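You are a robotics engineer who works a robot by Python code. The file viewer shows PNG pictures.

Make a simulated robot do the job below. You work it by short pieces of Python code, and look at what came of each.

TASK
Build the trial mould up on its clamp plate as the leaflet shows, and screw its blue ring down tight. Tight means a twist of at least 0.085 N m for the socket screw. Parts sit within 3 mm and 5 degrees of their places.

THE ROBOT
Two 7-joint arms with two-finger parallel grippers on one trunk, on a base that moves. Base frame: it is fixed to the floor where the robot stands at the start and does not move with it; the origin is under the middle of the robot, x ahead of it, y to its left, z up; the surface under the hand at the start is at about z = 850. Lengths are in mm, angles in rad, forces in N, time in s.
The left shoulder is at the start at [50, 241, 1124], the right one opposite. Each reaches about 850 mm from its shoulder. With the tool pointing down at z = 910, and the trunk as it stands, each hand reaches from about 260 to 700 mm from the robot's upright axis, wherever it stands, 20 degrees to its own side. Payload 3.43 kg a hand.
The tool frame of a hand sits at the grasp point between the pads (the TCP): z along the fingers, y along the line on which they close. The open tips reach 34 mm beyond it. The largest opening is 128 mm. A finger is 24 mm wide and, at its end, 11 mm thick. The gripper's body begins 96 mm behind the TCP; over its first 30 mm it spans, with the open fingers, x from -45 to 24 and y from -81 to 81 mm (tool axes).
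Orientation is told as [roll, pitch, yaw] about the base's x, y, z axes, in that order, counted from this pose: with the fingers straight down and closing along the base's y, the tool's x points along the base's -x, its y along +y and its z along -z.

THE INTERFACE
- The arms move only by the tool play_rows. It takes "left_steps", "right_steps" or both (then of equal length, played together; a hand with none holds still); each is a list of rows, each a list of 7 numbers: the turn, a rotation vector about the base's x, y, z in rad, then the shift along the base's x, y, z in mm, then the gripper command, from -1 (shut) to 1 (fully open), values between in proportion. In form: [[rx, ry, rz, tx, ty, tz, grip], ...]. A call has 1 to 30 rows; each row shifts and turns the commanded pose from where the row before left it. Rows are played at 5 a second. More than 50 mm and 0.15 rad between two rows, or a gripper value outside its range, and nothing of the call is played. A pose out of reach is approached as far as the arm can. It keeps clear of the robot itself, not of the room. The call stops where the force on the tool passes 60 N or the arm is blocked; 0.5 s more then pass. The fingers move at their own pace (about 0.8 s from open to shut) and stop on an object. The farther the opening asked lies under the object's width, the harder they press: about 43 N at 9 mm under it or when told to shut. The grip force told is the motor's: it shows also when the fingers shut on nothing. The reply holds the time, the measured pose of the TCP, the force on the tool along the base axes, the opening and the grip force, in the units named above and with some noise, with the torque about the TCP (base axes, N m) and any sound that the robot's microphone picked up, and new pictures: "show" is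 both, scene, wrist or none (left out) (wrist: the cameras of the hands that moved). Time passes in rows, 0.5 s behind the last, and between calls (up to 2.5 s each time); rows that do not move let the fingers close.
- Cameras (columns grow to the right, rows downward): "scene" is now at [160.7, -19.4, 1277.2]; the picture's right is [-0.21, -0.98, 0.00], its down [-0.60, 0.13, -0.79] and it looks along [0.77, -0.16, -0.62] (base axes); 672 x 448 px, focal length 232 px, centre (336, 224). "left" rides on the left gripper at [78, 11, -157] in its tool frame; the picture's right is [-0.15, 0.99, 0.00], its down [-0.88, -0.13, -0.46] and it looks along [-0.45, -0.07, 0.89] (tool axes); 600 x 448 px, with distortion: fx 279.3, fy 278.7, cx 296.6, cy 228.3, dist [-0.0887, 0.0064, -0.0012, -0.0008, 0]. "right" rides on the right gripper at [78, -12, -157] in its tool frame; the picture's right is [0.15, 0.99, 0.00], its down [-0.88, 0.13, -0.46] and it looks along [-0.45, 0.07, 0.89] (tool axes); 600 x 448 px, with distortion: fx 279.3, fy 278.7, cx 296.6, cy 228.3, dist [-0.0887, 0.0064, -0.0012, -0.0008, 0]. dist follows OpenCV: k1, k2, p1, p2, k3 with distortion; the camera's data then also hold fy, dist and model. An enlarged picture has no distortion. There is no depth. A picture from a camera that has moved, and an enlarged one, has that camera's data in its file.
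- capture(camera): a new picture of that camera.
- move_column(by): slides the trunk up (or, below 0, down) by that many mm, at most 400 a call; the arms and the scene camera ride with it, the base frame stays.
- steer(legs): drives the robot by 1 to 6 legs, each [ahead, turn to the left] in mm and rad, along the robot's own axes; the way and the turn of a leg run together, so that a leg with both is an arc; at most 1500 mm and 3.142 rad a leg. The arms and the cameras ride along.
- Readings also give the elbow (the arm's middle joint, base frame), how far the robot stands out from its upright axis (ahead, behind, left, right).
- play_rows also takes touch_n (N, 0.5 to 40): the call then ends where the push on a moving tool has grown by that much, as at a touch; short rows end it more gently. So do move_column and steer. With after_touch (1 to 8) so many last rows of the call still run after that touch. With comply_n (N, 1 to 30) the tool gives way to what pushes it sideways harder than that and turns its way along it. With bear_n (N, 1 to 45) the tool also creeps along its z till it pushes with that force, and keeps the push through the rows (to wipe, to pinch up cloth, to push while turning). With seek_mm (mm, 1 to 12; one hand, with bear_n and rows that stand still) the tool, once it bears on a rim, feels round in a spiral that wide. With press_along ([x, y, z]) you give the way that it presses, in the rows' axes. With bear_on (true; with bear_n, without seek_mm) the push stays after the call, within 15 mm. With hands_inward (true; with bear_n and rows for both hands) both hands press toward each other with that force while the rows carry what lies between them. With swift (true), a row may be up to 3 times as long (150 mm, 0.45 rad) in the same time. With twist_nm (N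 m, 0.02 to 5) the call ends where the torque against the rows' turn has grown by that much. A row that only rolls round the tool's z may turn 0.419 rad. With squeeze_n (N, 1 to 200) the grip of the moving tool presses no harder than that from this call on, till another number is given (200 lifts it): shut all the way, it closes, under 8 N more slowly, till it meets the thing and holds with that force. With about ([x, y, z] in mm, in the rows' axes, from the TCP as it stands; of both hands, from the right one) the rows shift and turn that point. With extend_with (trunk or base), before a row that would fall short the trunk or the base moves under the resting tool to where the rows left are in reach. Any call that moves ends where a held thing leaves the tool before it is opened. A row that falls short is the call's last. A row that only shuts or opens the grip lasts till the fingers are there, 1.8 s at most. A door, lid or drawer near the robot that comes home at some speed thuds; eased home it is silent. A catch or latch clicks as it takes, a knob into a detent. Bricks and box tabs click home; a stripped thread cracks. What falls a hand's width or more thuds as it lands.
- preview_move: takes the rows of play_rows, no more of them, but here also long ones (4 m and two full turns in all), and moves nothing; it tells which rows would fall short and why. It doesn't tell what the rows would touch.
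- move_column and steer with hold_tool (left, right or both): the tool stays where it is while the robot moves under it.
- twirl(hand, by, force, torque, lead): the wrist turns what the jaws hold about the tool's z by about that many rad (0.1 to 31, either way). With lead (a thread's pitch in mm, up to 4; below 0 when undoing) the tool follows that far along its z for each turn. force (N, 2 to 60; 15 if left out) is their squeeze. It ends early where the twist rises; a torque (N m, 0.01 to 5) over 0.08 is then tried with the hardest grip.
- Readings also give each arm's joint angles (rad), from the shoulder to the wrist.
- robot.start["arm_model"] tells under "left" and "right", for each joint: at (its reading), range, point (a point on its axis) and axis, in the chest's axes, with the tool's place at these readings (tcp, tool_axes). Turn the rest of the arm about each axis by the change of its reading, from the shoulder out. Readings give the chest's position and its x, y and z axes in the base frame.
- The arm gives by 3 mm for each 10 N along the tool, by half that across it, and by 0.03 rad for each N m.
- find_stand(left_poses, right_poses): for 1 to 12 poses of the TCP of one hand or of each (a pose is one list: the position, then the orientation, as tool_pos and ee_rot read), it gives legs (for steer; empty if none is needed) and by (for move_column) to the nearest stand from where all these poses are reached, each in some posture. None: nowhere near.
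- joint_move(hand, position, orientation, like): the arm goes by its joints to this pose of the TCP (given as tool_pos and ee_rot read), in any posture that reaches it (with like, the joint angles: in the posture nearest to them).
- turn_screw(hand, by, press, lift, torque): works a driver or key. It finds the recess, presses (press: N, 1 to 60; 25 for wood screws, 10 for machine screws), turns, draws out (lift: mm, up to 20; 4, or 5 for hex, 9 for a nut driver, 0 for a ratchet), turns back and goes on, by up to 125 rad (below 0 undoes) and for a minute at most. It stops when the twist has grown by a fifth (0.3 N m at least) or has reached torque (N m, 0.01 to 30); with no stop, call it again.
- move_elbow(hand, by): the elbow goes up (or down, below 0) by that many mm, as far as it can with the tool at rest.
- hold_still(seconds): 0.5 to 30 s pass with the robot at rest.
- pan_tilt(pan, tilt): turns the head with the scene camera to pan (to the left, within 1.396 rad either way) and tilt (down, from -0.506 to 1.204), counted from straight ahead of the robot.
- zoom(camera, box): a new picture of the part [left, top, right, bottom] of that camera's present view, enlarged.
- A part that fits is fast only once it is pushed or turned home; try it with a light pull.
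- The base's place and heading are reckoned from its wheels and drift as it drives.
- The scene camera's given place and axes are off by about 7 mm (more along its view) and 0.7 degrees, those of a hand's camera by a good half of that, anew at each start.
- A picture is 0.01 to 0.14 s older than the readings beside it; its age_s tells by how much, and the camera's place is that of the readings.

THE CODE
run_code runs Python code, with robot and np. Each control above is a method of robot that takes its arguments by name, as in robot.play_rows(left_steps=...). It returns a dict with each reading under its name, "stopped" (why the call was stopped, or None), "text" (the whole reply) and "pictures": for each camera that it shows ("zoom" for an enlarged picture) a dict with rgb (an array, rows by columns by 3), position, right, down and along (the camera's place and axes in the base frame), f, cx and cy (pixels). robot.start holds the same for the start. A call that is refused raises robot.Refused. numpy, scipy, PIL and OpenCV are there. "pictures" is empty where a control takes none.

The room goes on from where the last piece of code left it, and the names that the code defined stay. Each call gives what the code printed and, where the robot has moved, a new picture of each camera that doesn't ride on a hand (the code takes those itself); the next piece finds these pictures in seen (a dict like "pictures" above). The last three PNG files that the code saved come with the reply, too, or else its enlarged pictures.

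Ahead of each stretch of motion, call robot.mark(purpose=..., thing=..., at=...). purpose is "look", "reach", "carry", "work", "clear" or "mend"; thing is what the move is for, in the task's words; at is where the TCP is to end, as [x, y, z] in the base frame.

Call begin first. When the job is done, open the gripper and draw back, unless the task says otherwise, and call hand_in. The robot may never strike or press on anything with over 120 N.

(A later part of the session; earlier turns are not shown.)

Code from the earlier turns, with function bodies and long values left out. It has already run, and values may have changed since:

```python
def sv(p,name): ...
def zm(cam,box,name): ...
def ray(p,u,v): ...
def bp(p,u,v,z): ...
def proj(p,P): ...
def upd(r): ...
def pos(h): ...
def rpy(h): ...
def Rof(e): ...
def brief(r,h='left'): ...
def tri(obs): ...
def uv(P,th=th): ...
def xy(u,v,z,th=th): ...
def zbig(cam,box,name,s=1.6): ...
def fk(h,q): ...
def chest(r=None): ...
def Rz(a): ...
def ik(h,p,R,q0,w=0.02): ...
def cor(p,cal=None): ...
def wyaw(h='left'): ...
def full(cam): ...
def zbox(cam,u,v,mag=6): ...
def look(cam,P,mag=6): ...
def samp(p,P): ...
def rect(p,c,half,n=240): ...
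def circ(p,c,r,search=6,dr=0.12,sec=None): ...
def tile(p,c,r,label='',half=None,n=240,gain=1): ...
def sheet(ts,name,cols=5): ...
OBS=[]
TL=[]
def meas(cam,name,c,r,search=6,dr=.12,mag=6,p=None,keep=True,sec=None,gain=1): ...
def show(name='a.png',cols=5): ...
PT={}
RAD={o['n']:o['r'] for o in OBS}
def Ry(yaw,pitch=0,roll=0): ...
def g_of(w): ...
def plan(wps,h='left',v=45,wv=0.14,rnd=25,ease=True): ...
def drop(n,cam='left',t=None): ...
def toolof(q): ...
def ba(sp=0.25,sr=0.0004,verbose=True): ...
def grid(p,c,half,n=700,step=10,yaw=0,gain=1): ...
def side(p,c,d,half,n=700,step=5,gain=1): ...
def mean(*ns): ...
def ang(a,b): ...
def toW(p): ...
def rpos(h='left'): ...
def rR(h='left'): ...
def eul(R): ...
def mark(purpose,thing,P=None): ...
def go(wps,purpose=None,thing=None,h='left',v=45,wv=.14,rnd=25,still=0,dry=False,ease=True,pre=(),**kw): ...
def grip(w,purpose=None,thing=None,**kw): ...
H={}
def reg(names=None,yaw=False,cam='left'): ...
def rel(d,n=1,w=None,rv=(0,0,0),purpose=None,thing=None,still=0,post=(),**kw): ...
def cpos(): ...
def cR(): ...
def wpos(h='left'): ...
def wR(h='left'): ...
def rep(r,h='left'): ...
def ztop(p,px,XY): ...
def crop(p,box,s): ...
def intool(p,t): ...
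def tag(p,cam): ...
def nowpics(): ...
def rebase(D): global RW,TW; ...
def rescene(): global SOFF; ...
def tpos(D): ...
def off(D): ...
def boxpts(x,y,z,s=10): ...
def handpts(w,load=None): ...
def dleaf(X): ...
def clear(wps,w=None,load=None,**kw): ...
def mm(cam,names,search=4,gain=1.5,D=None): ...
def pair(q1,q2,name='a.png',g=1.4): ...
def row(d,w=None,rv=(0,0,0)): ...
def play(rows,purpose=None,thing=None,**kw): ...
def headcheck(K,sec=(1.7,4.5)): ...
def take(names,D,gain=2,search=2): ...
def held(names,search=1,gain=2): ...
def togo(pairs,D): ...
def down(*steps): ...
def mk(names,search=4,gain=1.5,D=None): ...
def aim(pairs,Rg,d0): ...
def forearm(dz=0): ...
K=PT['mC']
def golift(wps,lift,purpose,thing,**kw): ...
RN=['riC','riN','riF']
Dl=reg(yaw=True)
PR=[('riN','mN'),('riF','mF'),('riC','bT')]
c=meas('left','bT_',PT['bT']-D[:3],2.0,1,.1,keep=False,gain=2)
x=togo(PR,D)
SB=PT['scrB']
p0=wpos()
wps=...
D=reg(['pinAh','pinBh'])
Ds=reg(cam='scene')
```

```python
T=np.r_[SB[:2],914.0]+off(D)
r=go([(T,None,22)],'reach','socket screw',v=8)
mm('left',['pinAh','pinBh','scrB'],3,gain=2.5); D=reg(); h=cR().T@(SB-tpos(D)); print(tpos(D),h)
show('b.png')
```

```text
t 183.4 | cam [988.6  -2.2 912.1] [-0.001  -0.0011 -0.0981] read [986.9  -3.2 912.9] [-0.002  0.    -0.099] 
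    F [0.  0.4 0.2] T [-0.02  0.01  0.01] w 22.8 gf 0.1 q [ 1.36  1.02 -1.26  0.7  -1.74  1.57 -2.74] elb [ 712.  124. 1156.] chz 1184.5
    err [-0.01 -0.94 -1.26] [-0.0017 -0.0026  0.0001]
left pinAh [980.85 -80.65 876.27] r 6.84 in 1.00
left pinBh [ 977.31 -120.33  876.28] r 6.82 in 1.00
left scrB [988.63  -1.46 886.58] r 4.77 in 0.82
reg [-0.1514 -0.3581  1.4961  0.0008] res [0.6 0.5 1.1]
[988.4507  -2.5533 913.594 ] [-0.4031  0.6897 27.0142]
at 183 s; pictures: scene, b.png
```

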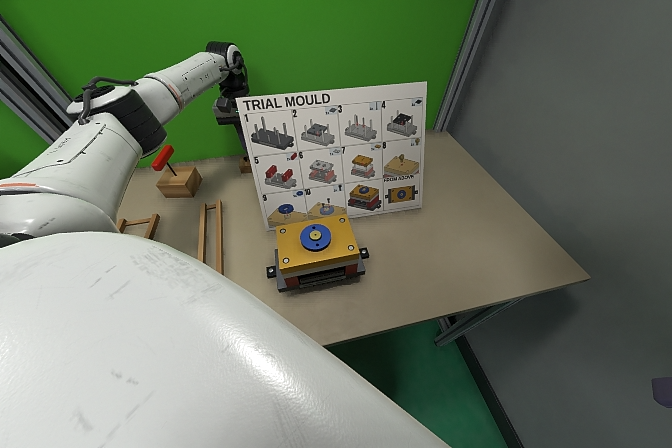

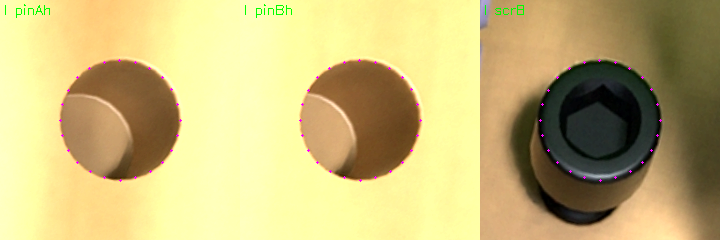

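```python
r=grip(0,'reach','socket screw',squeeze_n=20)
take(['scrB'],D,gain=2.5,search=2); e=eul(wR()); Rg=Ry(e[2],e[1],0); print(e)
assert 7<r['left_grip_width']<11
p0=wpos(); Rm=Rz(0.1)@Rg; K=PT['hF']; x=K-Rm@H['scrB']
wps=[((p0[0],p0[1],968),Rg,0),((955,72,1010),Rz(.05)@Rg,0),((800,85,1040),Rm,0),((685,10,1040),Rm,0),((x[0]+1,x[1],1040),Rm,0),((x[0]+1,x[1],1016),Rm,0)]
clear(wps,10,((-5,5),(-5,5),(27,55)))
r=golift(wps,[4,8,12],'carry','socket screw',rnd=18)
held(['scrB'],gain=2.5); mm('left',['pNL','pNR','pFL','pFR','hN'],3,gain=1); D=reg(); print(tpos(D))
show('b.png',7); pair(look('left',K+[0,0,15]),look('scene',K+[0,0,20]),g=1.5)
top=tpos(D)+cR()@H['scrB']; print(top)
sheet([side(look('scene',K+[0,0,15]),np.r_[top[:2],972],None,24,step=2,gain=2.5),side(look('left',K+[0,0,15]),np.r_[top[:2],972]-D[:3],None,24,step=2,gain=2.5)],'c.png')
```

```text
t 184.5 | cam [988.52  -2.3  912.01] [-0.0013 -0.0012 -0.0983] read [986.8  -3.3 912.8] [-0.002  0.    -0.099] 
    F [-0.1  1.3 -0.2] T [-0.04 -0.05 -0.04] w 8.7 gf 13.7 q [ 1.36  1.02 -1.26  0.7  -1.74  1.57 -2.74] elb [ 712.  124. 1156.] chz 1184.5
    left_mean force: [-0.1, 0.03, 0.33]
left scrB [989.02  -2.88 885.08] r 4.71 in 0.64
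    [-0.51 -0.49 26.93]
[-0.0016 -0.0006 -0.0988]
leaflet [  32.  134.  893.   77. 1022.] wall 37.0
t 188.6 | cam [ 615.9  -126.39 1016.1 ] [0.0074 0.0016 0.0003] read [ 615.7 -125.9 1017.1] [ 0.008  0.003 -0.   ] 
    F [-0.3 -0.4  0. ] T [-0.   -0.02  0.03] w 8.4 gf 29.5 q [ 1.51  1.11 -1.24  2.23 -1.42  1.81 -1.16] elb [ 713.  147. 1180.] chz 1184.4
    err [ 0.68  0.47 24.75] [ 0.0077  0.0029 -0.0012]
left scrB [ 616.51 -126.48  989.16] r 4.70 in 0.50
    in hand [-0.65 -0.3  26.93] moved [-0.14  0.2   0.  ]
left pNL [559.57 -64.14 947.25] r 4.05 in 1.00
left pNR [ 558.64 -187.98  947.23] r 4.05 in 1.00
left pFL [629.62 -64.66 947.26] r 4.05 in 1.00
left pFR [ 628.58 -188.54  947.25] r 4.06 in 1.00
left hN [ 573.08 -126.3   958.19] r 3.37 in 0.99
reg [-0.6228 -0.4292  0.3269  0.0002] res [0.1 0.2 0.1 0.2 0.2]
[ 615.2779 -126.8157 1016.4248]
[ 615.89   -126.9138  989.4918]
at 189 s; pictures: scene, b.png, a.png, c.png
```

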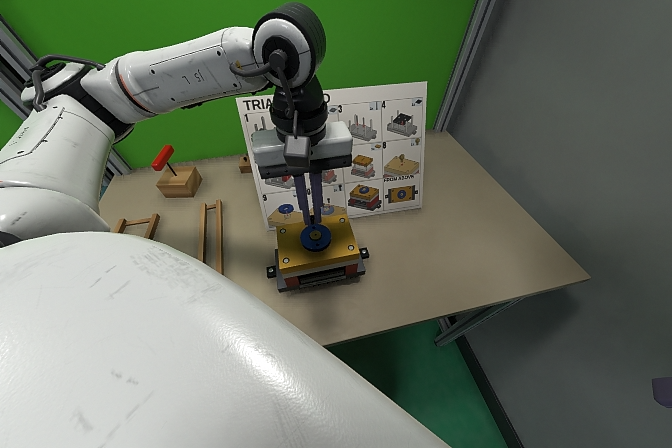

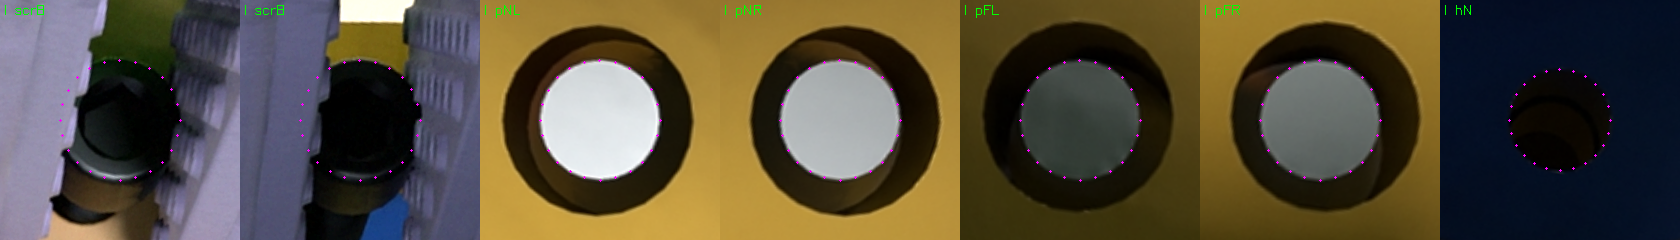

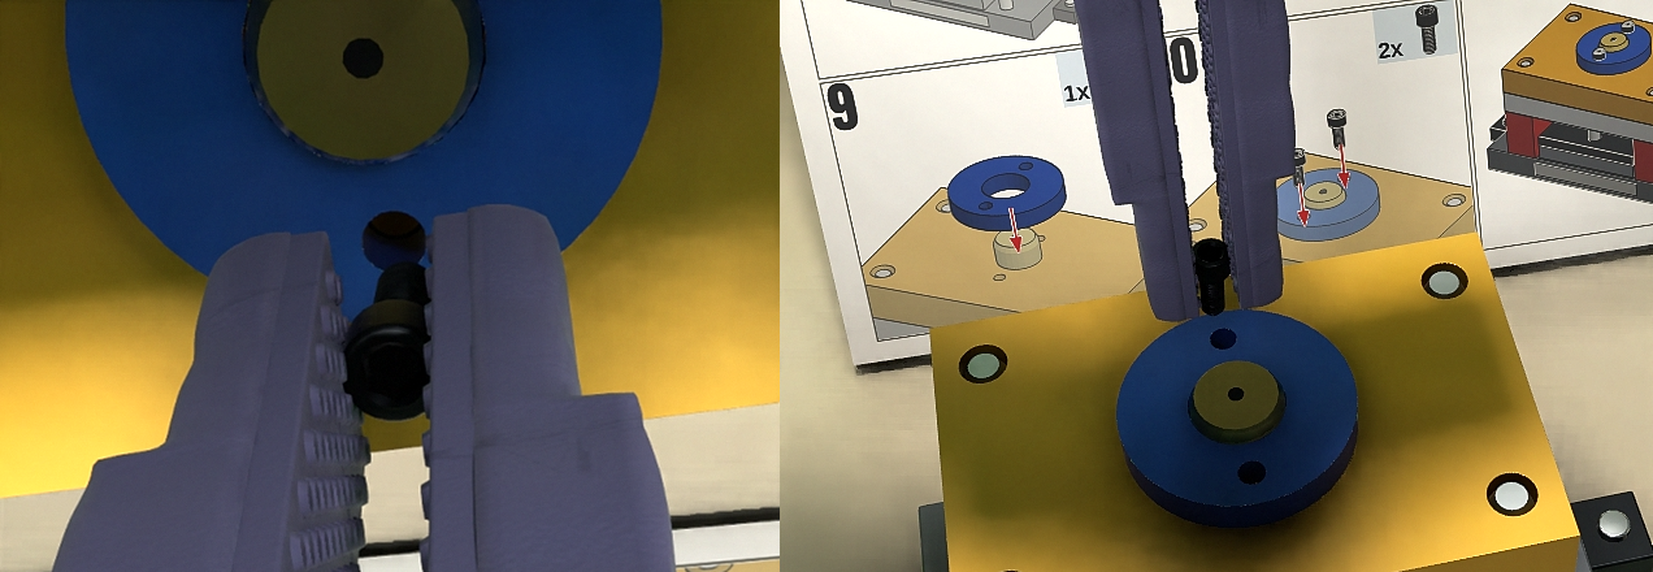

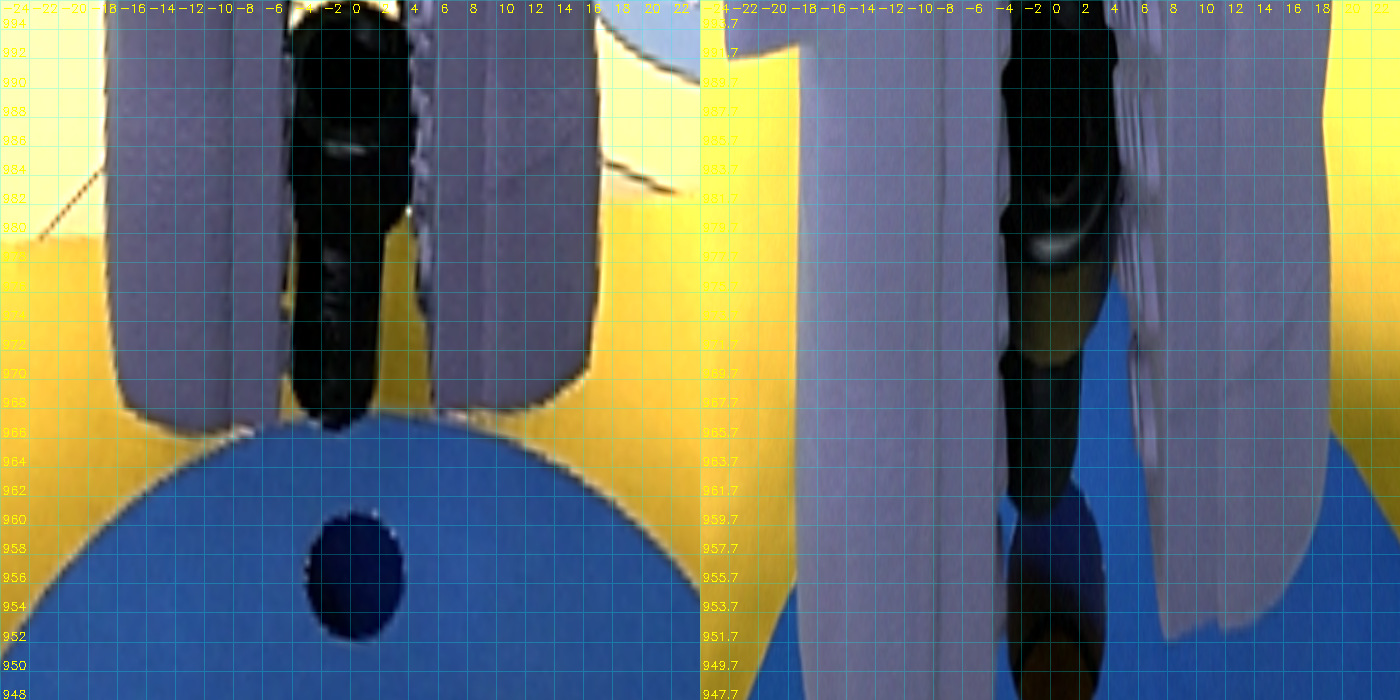

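```python
mm('scene',['pNL','pNR','pFL','pFR','hN'],2,gain=1); Ds=reg(cam='scene'); TL.clear()
def gam(p,g=0.5): q=dict(p); q['rgb']=(255*(p['rgb']/255.)**g).astype(np.uint8); return q
def screwviews(c,half=18):
    qs,ql=look('scene',c),look('left',c)
    for q,d in ((qs,Ds),(ql,D)):
        w=c-d[:3]-q['position']; print(q['cam'],'azimuth',np.arctan2(w[1],w[0]).round(3),'slopes',[round((q['position'][2]-c[2]-k)/np.linalg.norm(w[:2]),3) for k in (10,0,-10)])
    sheet([side(gam(qs),c-Ds[:3],None,half,n=800,step=2,gain=1.4),side(gam(ql),c-D[:3],None,half,n=800,step=2,gain=1.4)],'c.png')
screwviews(np.r_[tpos(D)[:2],979])
```

```text
scene pNL [558.96 -64.66 947.25] r 4.13 in 0.99
scene pNR [ 558.05 -188.73  947.23] r 4.13 in 0.97
scene pFL [629.1  -65.12 947.26] r 4.12 in 0.99
scene pFR [ 628.15 -189.22  947.25] r 4.13 in 0.90
scene hN [ 572.51 -126.9   958.19] r 3.37 in 0.92
reg [ 0.0551  0.1388 -0.081  -0.    ] res [0.1 0.1 0.1 0.  0.1]
scene azimuth -0.066 slopes [np.float64(1.165), np.float64(1.199), np.float64(1.234)]
left azimuth -0.177 slopes [np.float64(2.263), np.float64(2.386), np.float64(2.51)]
at 189 s; pictures: c.png
```

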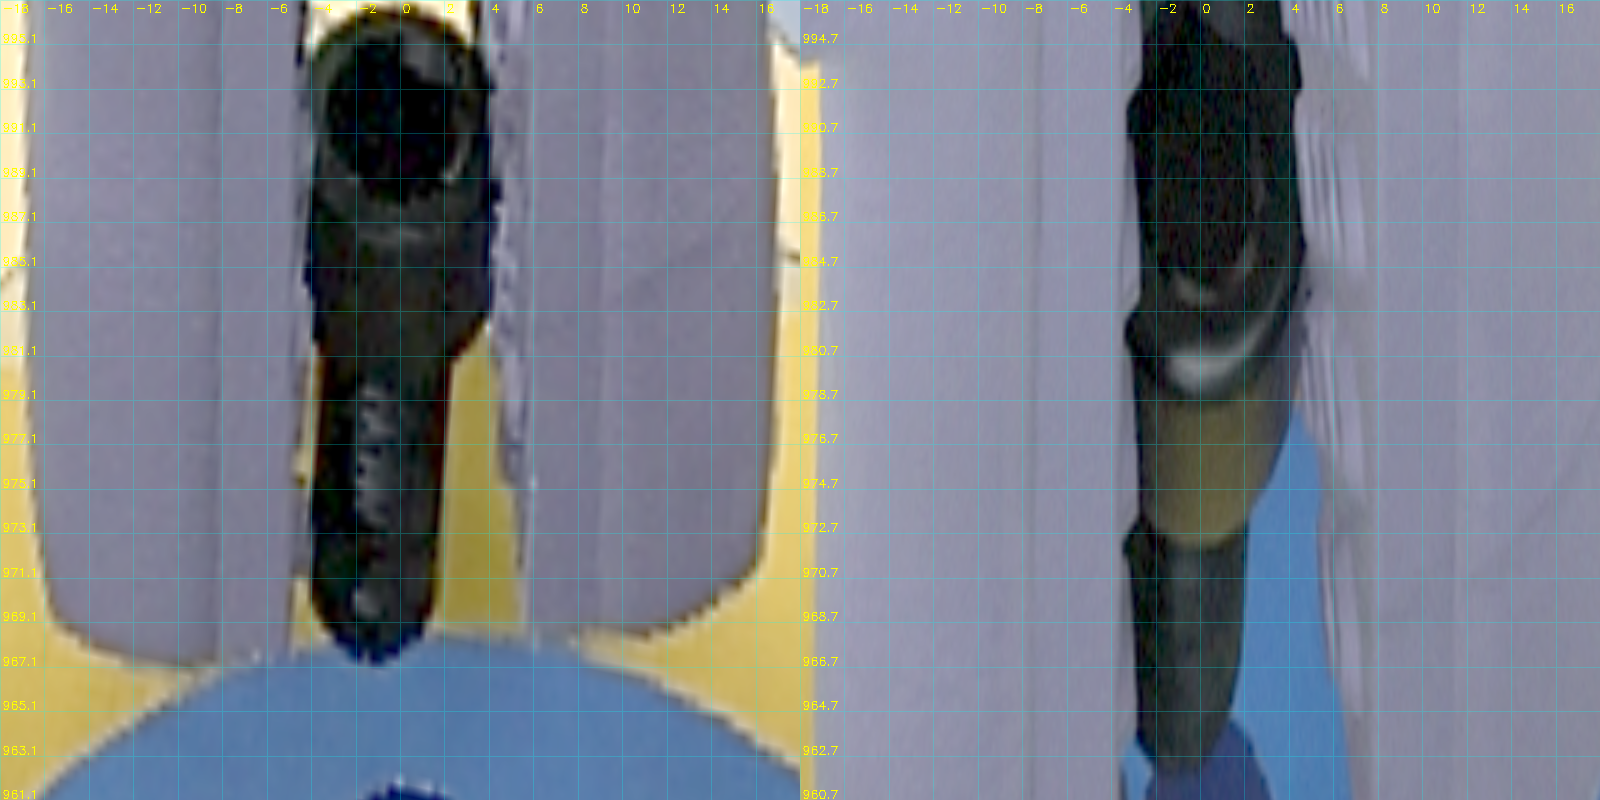

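```python
H['tip']=cR().T@np.array([-0.9,1.28,971.4-tpos(D)[2]]); print(H['tip'])
K=(PT['hF']+PT['mF']+[0,0,10])/2
dd=K-(tpos(D)+cR()@H['tip']); print(dd)
r=rel([dd[0],dd[1]+0.008*45,dd[2]+1.8],2,rv=(-0.008,0,0),purpose='carry',thing='socket screw')
mm('left',['pNL','pNR','pFL','pFR','hN'],3,gain=1); D=reg(); TL.clear(); dd=K-(tpos(D)+cR()@H['tip']); print(tpos(D),dd)
screwviews(K+[0,0,8])
```

```text
[ 0.8289  0.9453 45.0345]
[  0.1331  -1.4946 -13.2068]
t 189.3 | cam [ 615.92 -127.54 1005.16] [-0.0042  0.0038  0.0002] read [ 616.  -126.7 1006.1] [-0.003  0.004 -0.   ] 
    F [ 0.1  0.9 -0.1] T [-0.01  0.01  0.  ] w 8.4 gf 29.3 q [ 1.48  1.12 -1.25  2.24 -1.45  1.78 -1.18] elb [ 711.  149. 1175.] chz 1184.4
left pNL [558.35 -64.43 947.25] r 4.06 in 1.00
left pNR [ 557.52 -188.46  947.23] r 4.06 in 1.00
left pFL [628.44 -64.89 947.26] r 4.05 in 1.00
left pFR [ 627.6  -188.96  947.25] r 4.06 in 1.00
left hN [ 571.96 -126.57  958.19] r 3.38 in 0.97
reg [ 0.5657 -0.1278  0.0335 -0.0003] res [0.3 0.1 0.4 0.3 0.6]
[ 616.485  -127.6664 1005.1903] [-0.9744 -0.1193 -1.9625]
scene azimuth -0.066 slopes [np.float64(1.212), np.float64(1.247), np.float64(1.282)]
left azimuth -0.198 slopes [np.float64(2.345), np.float64(2.472), np.float64(2.599)]
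at 189 s; pictures: scene, c.png
```

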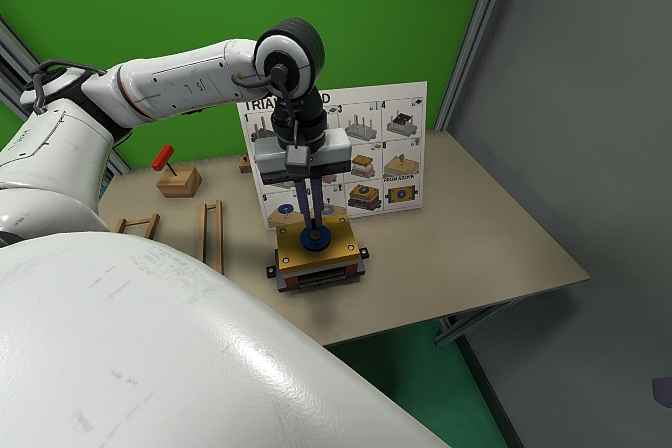

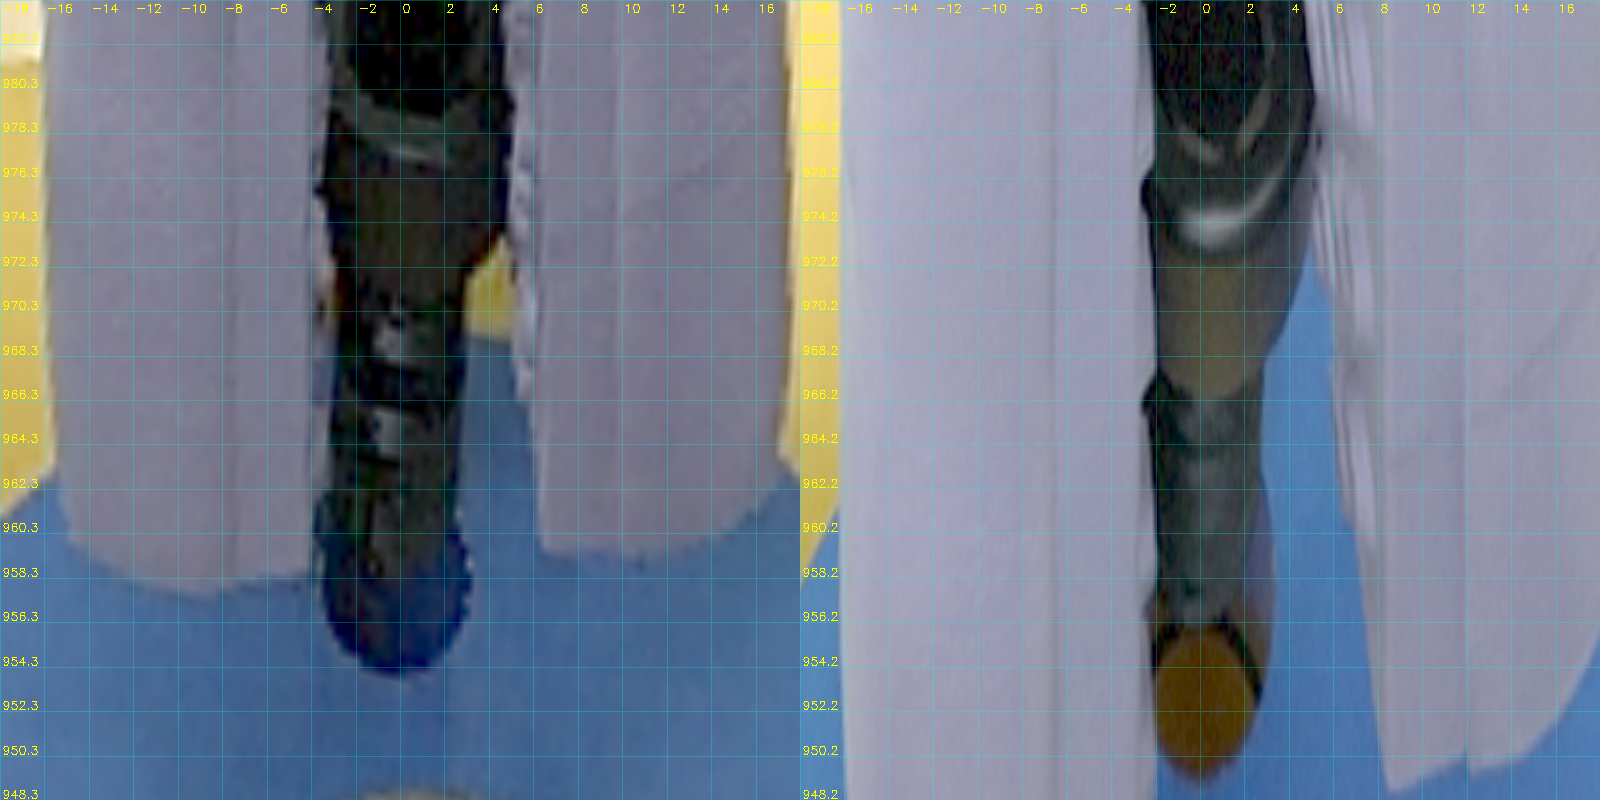

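```python
r=play([row([-1.4,0,-0.3]),row([0,0,-0.7])]+down(1,1,1.2,1.3,1.3,1.2),'carry','socket screw',touch_n=2.5)
mm('left',['pNL','pNR','pFL','pFR'],3,gain=1); D=reg(); c=meas('left','hN',PT['hN']-D[:3],3.4,1.5,.05,keep=False); print('hN moved',c+D[:3]-PT['hN']); TL.clear(); dd=K-(tpos(D)+cR()@H['tip']); print(tpos(D),dd)
screwviews(K+[0,0,8])
```

```text
t 191.2 | cam [ 613.05 -127.46  998.2 ] [-0.0041  0.0032 -0.0002] read [ 612.8 -126.6  998.7] [-0.003  0.004 -0.   ] 
    F [-1.1 -0.3  0.4] T [-0.01 -0.02  0.04] w 8.4 gf 29.9 q [ 1.46  1.12 -1.26  2.25 -1.47  1.76 -1.17] elb [ 710.  154. 1171.] chz 1184.4
left pNL [558.02 -63.34 947.25] r 4.07 in 1.00
left pNR [ 557.13 -187.79  947.23] r 4.07 in 1.00
left pFL [628.31 -63.86 947.26] r 4.06 in 1.00
left pFR [ 627.42 -188.32  947.25] r 4.08 in 1.00
reg [ 1.0249 -1.0049 -0.629  -0.0001] res [0.2 0.2 0.3 0.2]
left hN [ 571.45 -125.73  958.82] r 3.39 in 0.99
hN moved [-0.0088  0.0261  0.    ]
[ 614.0748 -128.4663  997.5702] [1.4102 0.6772 5.6581]
scene azimuth -0.066 slopes [np.float64(1.212), np.float64(1.247), np.float64(1.282)]
left azimuth -0.182 slopes [np.float64(2.193), np.float64(2.316), np.float64(2.439)]
at 191 s; pictures: scene, c.png
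```

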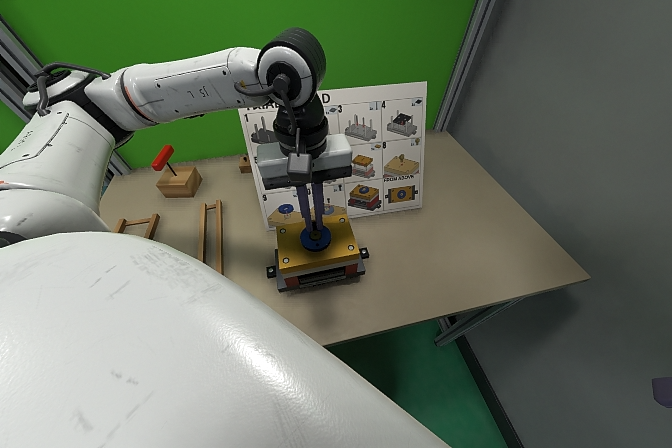

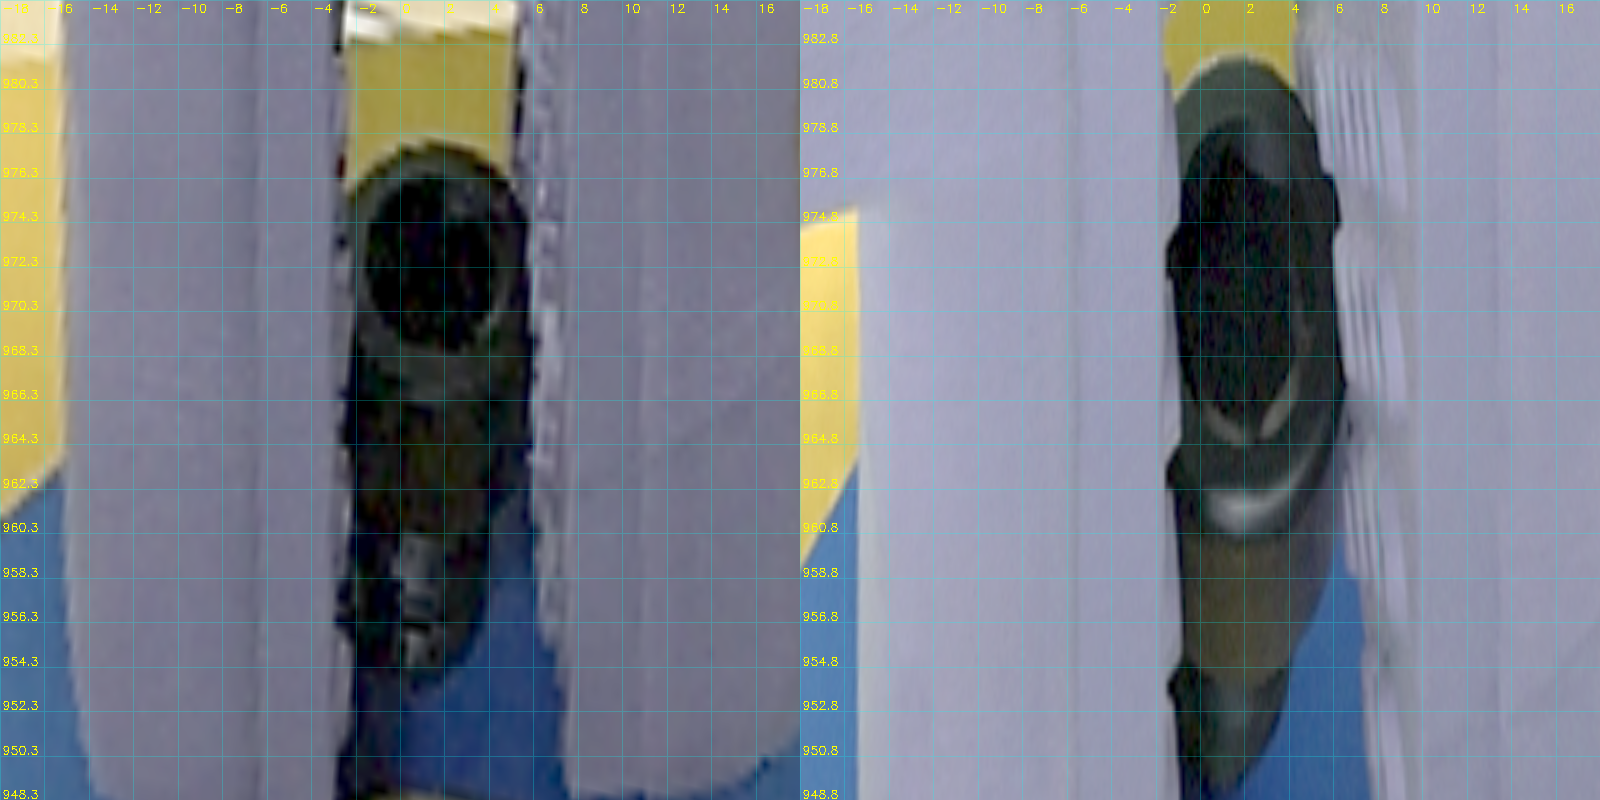

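```python
r=grip(20,'clear','socket screw')
mm('left',['pNL','pNR','pFL','pFR'],3,gain=1); D=reg(); print(tpos(D))
c=meas('left','hN',PT['hN']-D[:3],3.4,1.5,.05,keep=False,gain=2); print('hN moved',c+D[:3]-PT['hN'])
c=meas('left','ringO',np.r_[PT['bT'][:2],958.2]-D[:3],30,1.5,0,keep=False,mag=3.5,sec=(1.7,4.6),gain=2); print('ring',c+D[:3])
c=meas('left','bT',PT['bT']-D[:3],10.5,1.5,.03,keep=False,gain=2); print('bush',c+D[:3])
show('b.png'); screwviews(K+[0,0,6]); pair(look('left',K+[-5,0,5]),look('scene',K+[0,0,10]),g=1.5)
```

```text
t 192.0 | cam [ 613.05 -127.45  998.1 ] [-0.0041  0.0032 -0.0002] read [ 612.8 -126.6  998.7] [-0.003  0.004 -0.   ] 
    F [-0.1  0.1 -0.6] T [ 0.01 -0.01 -0.02] w 19.6 gf 0.1 q [ 1.46  1.12 -1.26  2.25 -1.47  1.76 -1.17] elb [ 710.  154. 1171.] chz 1184.4
    left_mean force: [-0.06, 0.05, -0.12]
left pNL [558.01 -63.36 947.25] r 4.07 in 1.00
left pNR [ 557.12 -187.79  947.23] r 4.07 in 1.00
left pFL [628.29 -63.87 947.26] r 4.06 in 1.00
left pFR [ 627.39 -188.32  947.25] r 4.08 in 1.00
reg [ 1.0323 -0.9925 -0.5921 -0.0001] res [0.2 0.2 0.3 0.2]
[ 614.078  -128.4451  997.5043]
left hN [ 571.46 -125.74  958.78] r 3.38 in 1.00
hN moved [0.005  0.0356 0.    ]
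left ringO [ 592.44 -125.87  958.79] r 30.00 in 0.97
ring [ 593.4702 -126.8626  958.2   ]
left bT [ 592.47 -125.92  962.79] r 10.50 in 0.92
bush [ 593.5026 -126.9153  962.2   ]
scene azimuth -0.066 slopes [np.float64(1.219), np.float64(1.254), np.float64(1.289)]
left azimuth -0.182 slopes [np.float64(2.217), np.float64(2.34), np.float64(2.462)]
at 192 s; pictures: scene, b.png, c.png, a.png
```

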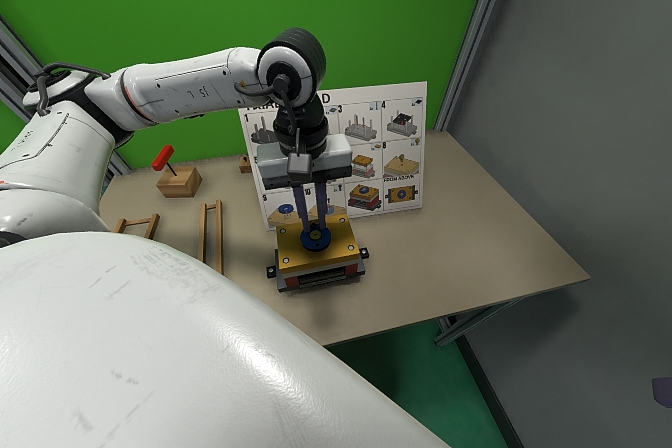

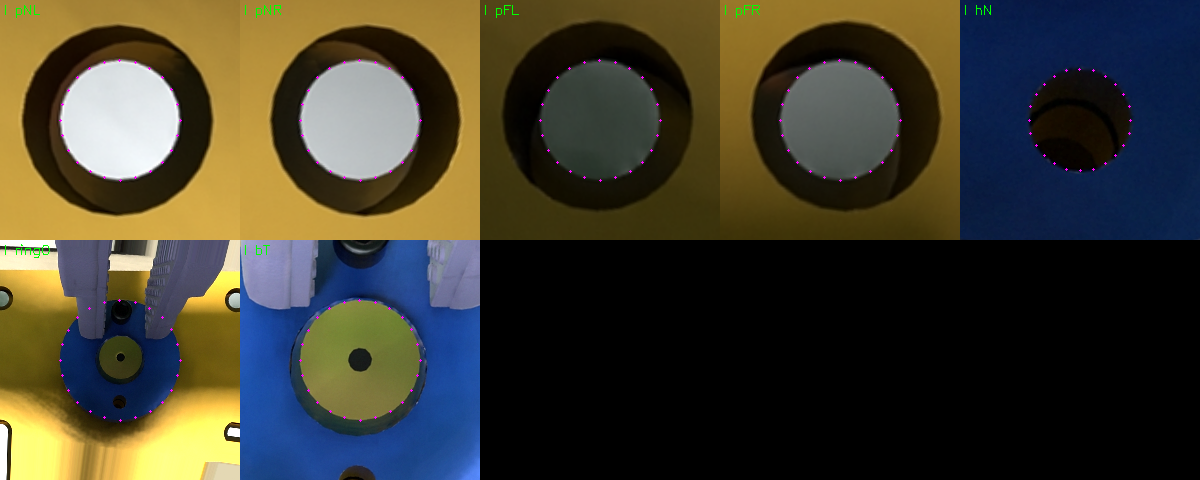

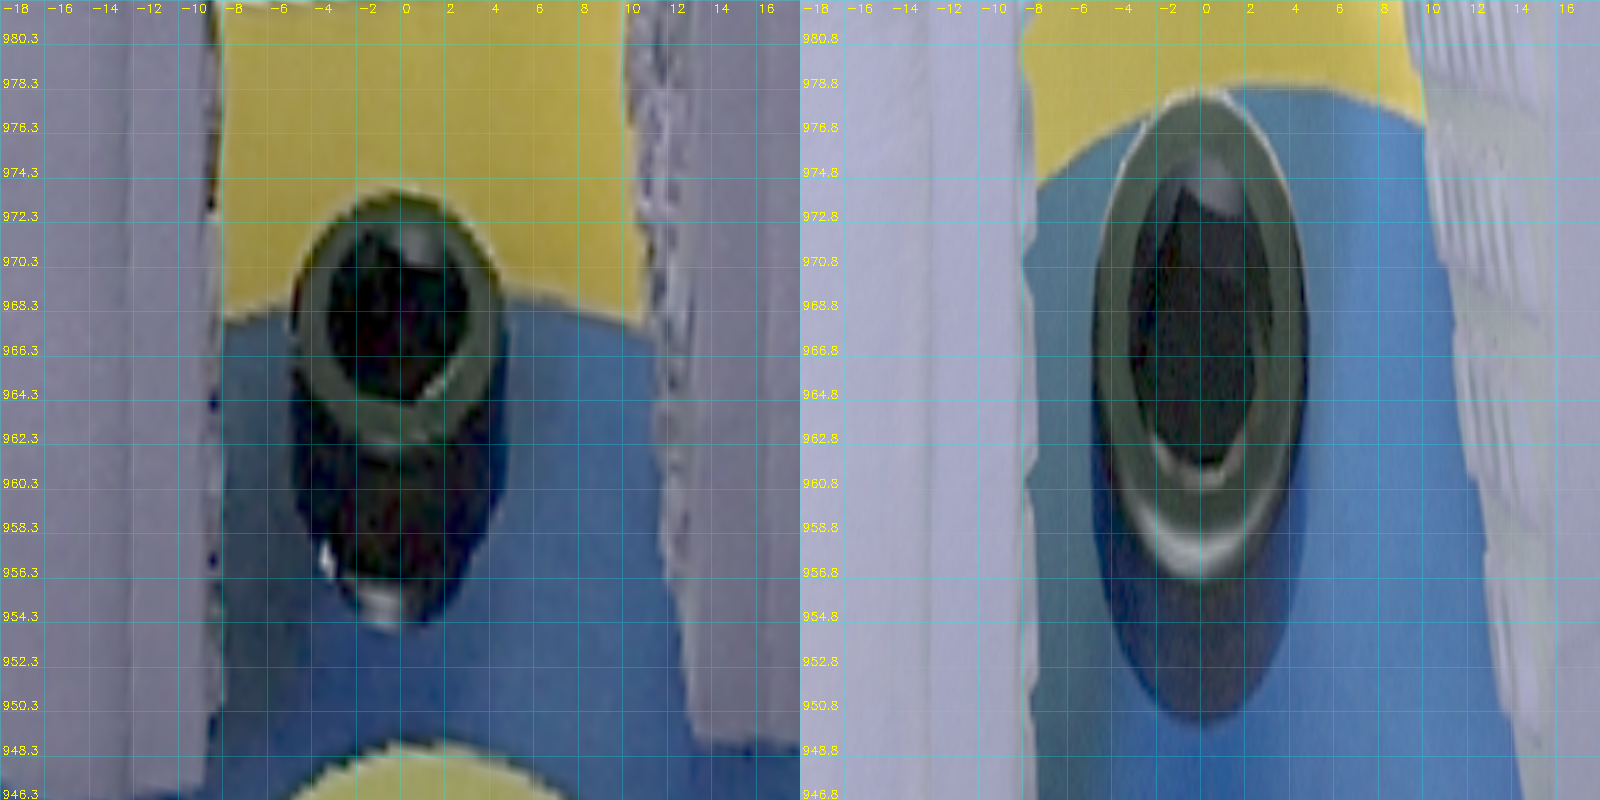

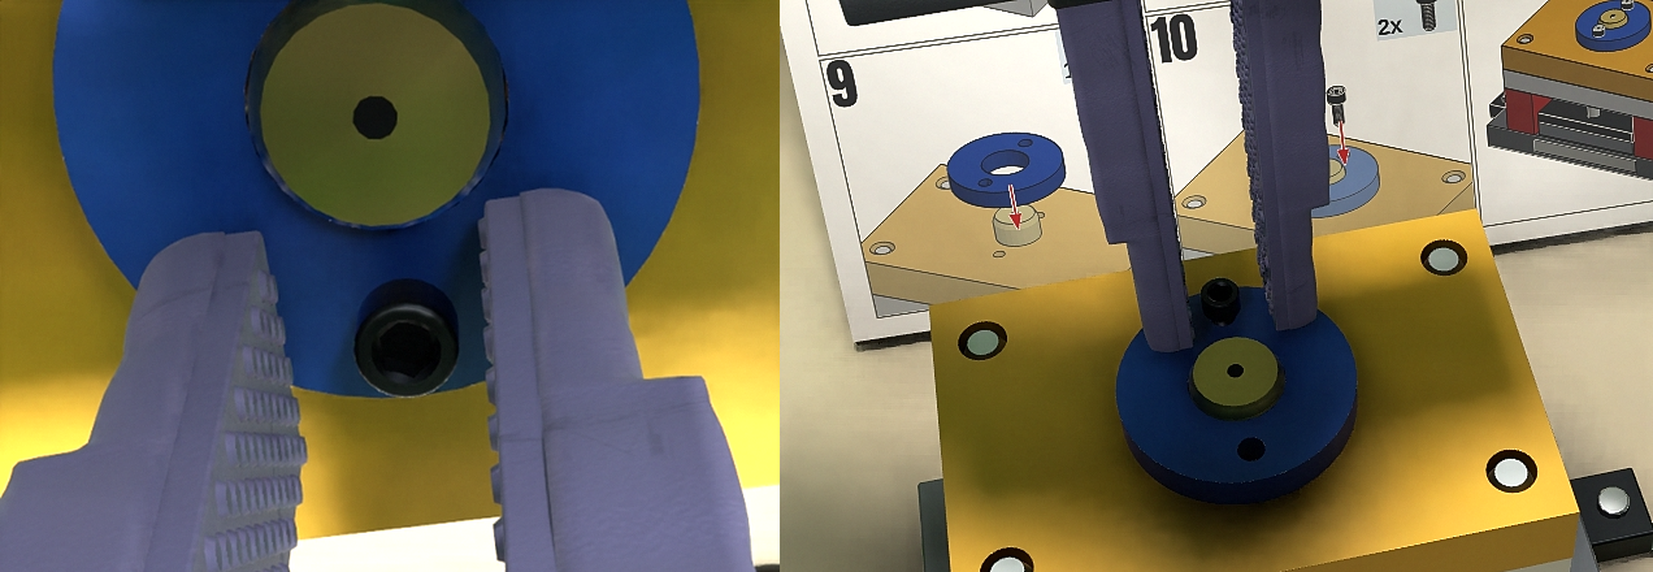

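```python
o=[o for o in OBS if o['n']=='scrA' and o['p']['t']==182.4][0]
SA=bp(cor(o['p']),*o['px'],888.5-0.5)+[1.59,-0.39,0.5]; print(SA); PT['sA']=SA; RAD['sA']=4.75
p0=wpos()
wps=[((p0[0],p0[1],1030),None,22),((690,10,1040),0,22),((800,85,1035),0,22),((955,80,995),-0.05,22),((SA[0],SA[1],950),-0.08,22),((SA[0],SA[1],930),-0.08,22)]
clear(wps+[((SA[0],SA[1],916),-0.08,22)]); go(wps+[((SA[0],SA[1],916),-0.08,22)],dry=True)
r=go(wps,'reach','second socket screw')
mm('left',['pinAh','pinBh','sA'],4,gain=2.5); D=reg(); print(tpos(D))
show('b.png'); sv(full('left'),'a.png')
```

```text
[991.539   33.0878 888.5   ]
leaflet [  36.  141.  886.   82. 1013.] wall 34.0
15 rows: every row is in reach
t 195.3 | cam [992.09  31.99 928.46] [ 0.0018  0.0041 -0.0776] read [991.7  34.1 929.2] [ 0.002  0.005 -0.077] 
    F [-0.7  0.6  0.5] T [ 0.05  0.01 -0.02] w 22.4 gf 0.1 q [ 1.37  1.08 -1.23  0.7  -1.76  1.61 -2.78] elb [ 712.  140. 1159.] chz 1184.1
    err [ 0.29  0.29 -1.06] [0.0022 0.0044 0.0026]
left pinAh [980.13 -82.52 876.27] r 6.85 in 1.00
left pinBh [ 976.55 -122.31  876.28] r 6.84 in 1.00
left sA [990.3   32.09 888.5 ] r 4.72 in 0.86
reg [1.0265 1.0405 0.6335 0.0003] res [0.2 0.2 0.2]
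[993.1193  33.0289 929.0966]
at 195 s; pictures: scene, b.png, a.png
```

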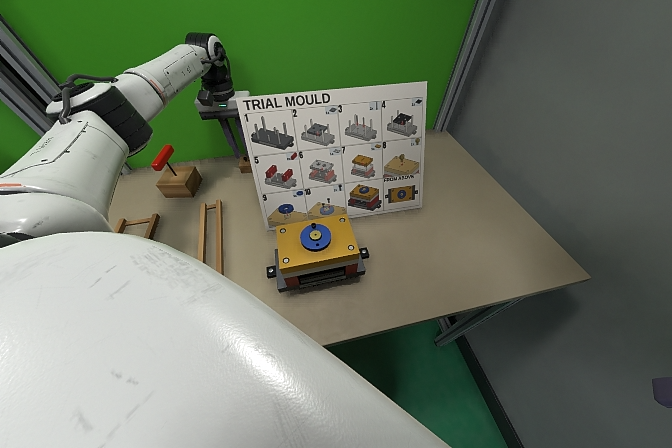

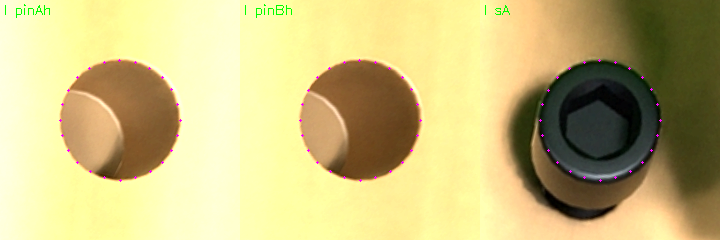

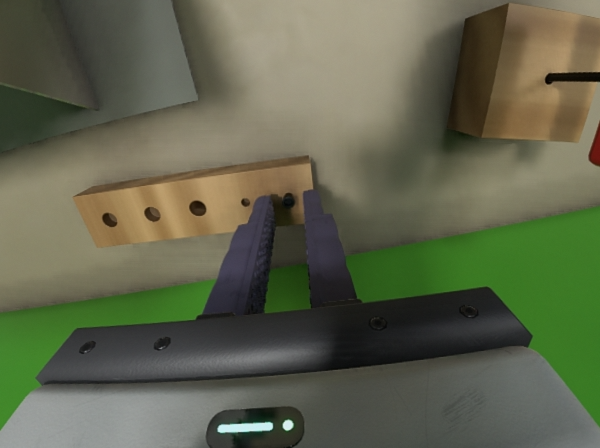

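```python
f=full('left'); hb=meas('left','hb',bp(f,245,202,876.28-D[2]),3.3,2,.15,keep=False)+D[:3]; print(hb)
for t,DD in ((182.4,[1.59,-0.39,0.5]),(183.4,[-0.15,-0.36,1.5])):
    o=[o for o in OBS if o['n']=='scrB' and o['p']['t']==t][0]; print(ztop(o['p'],o['px'],hb-DD)+DD)
T=np.r_[SA[:2],915.3]+off(D)
r=go([(T,None,22)],'reach','second socket screw',v=8)
mm('left',['pinAh','pinBh','sA'],3,gain=2.5); D=reg(); h=cR().T@(SA-tpos(D)); print(tpos(D),h)
show('b.png')
```

```text
left hb [987.44  -3.01 875.65] r 3.70 in 1.00
[988.4659  -1.9676 876.28  ]
[988.4701  -1.9537 888.4988]
[988.5066  -1.8271 888.0202]
t 196.3 | cam [990.49  32.24 914.72] [ 0.0027  0.0019 -0.0767] read [991.1  32.1 916.1] [ 0.002  0.003 -0.077] 
    F [-0.4 -1.5  0. ] T [-0.03 -0.01  0.04] w 22.4 gf 0.0 q [ 1.34  1.08 -1.23  0.7  -1.75  1.58 -2.78] elb [ 713.  142. 1151.] chz 1184.1
    err [ 0.65 -1.31  0.47] [ 0.0003 -0.0021  0.0004]
left pinAh [979.27 -81.83 876.27] r 6.84 in 1.00
left pinBh [ 975.74 -121.55  876.28] r 6.83 in 1.00
left sA [989.42  32.67 888.5 ] r 4.71 in 0.82
reg [1.7933 0.4976 0.8284 0.0003] res [0.3 0.1 0.2]
[992.2831  32.741  915.5477] [ 0.7159  0.2155 27.0498]
at 196 s; pictures: scene, b.png
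```

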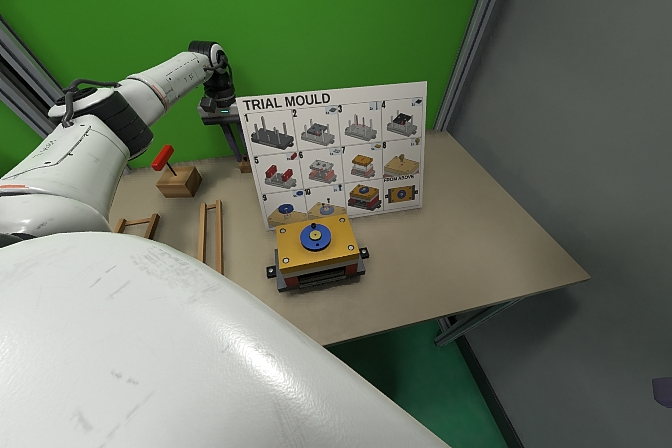

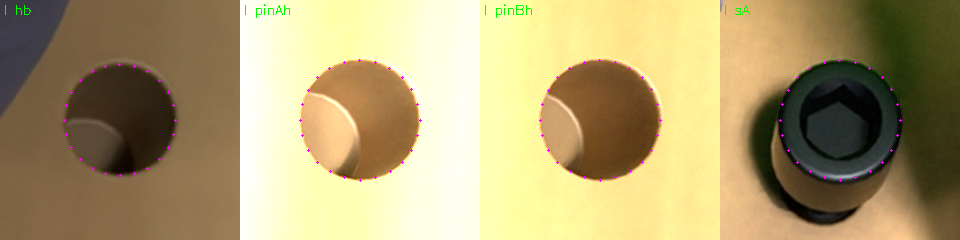

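```python
r=grip(0,'reach','second socket screw',squeeze_n=20)
take(['sA'],D,gain=2.5,search=2); e=eul(wR()); Rg=Ry(e[2],e[1],0); print(e)
assert 7<r['left_grip_width']<11
p0=wpos(); Rm=Rz(0.08)@Rg; K=(PT['hN']+PT['mN']+[0,0,10])/2; x=K-Rm@H['sA']
wps=[((p0[0],p0[1],968),Rg,0),((955,80,1010),Rz(.04)@Rg,0),((800,85,1040),Rm,0),((675,5,1040),Rm,0),((x[0]+.5,x[1],1040),Rm,0),((x[0]+.5,x[1],1012),Rm,0)]
clear(wps,10,((-5,5),(-5,5),(27,55))); go(wps,dry=True)
r=golift(wps,[4,8,12],'carry','second socket screw',rnd=18)
held(['sA'],gain=2.5); mm('left',['pNL','pNR','pFL','pFR'],3,gain=1); D=reg(); print(tpos(D))
mm('scene',['pNL','pNR','pFL','pFR'],2,gain=1); Ds=reg(cam='scene')
show('b.png',5); screwviews(np.r_[tpos(D)[:2],974])
```

```text
t 197.7 | cam [990.64  32.28 914.75] [ 0.0028  0.0016 -0.0767] read [991.2  32.1 916.2] [ 0.002  0.003 -0.077] 
    F [-0.5  0.1  0.5] T [-0.01  0.01 -0.02] w 8.5 gf 30.8 q [ 1.34  1.08 -1.23  0.7  -1.75  1.58 -2.78] elb [ 713.  142. 1153.] chz 1184.1
    left_mean force: [-0.1, -0.01, 0.13]
left sA [989.39  30.63 887.67] r 4.60 in 0.42
    [ 1.07 -1.82 27.07]
[ 0.0024  0.0023 -0.077 ]
leaflet [  36.  136.  892.   82. 1022.] wall 34.0
15 rows: every row is in reach
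t 201.8 | cam [ 574.71 -124.82 1010.09] [ 0.0004  0.0001 -0.0016] read [ 574.3 -124.5 1012. ] [ 0.001 -0.002 -0.002] 
    F [-0.4 -0.4 -0.6] T [ 0.01 -0.02  0.  ] w 8.4 gf 30.7 q [ 1.49  1.06 -1.23  2.35 -1.41  1.79 -1.  ] elb [ 714.  134. 1178.] chz 1184.4
    err [ 0.42  0.29 23.33] [ 0.0007 -0.0033 -0.0049]
left sA [ 573.68 -125.37  983.02] r 4.50 in 0.36
    in hand [ 1.02 -0.57 27.07] moved [-0.05  1.26  0.  ]
left pNL [558.9  -64.39 947.25] r 4.10 in 0.82
left pNR [ 557.82 -188.56  947.23] r 4.05 in 0.94
left pFL [628.88 -64.96 947.26] r 4.07 in 1.00
left pFR [ 627.85 -189.07  947.25] r 4.07 in 1.00
reg [ 0.2283 -0.0478 -0.0726  0.0004] res [0.6 0.2 0.3 0.3]
[ 574.9347 -124.8654 1010.017 ]
scene pNL [558.84 -64.73 947.25] r 4.10 in 0.97
scene pNR [ 557.93 -188.81  947.23] r 4.10 in 0.99
scene pFL [629.01 -65.2  947.26] r 4.13 in 1.00
scene pFR [ 628.04 -189.32  947.25] r 4.12 in 1.00
reg [ 0.1772  0.2247 -0.0904 -0.    ] res [0.1 0.  0.1 0.1]
scene azimuth -0.069 slopes [np.float64(1.376), np.float64(1.416), np.float64(1.457)]
left azimuth -0.192 slopes [np.float64(2.236), np.float64(2.358), np.float64(2.481)]
at 202 s; pictures: scene, b.png, c.png
```

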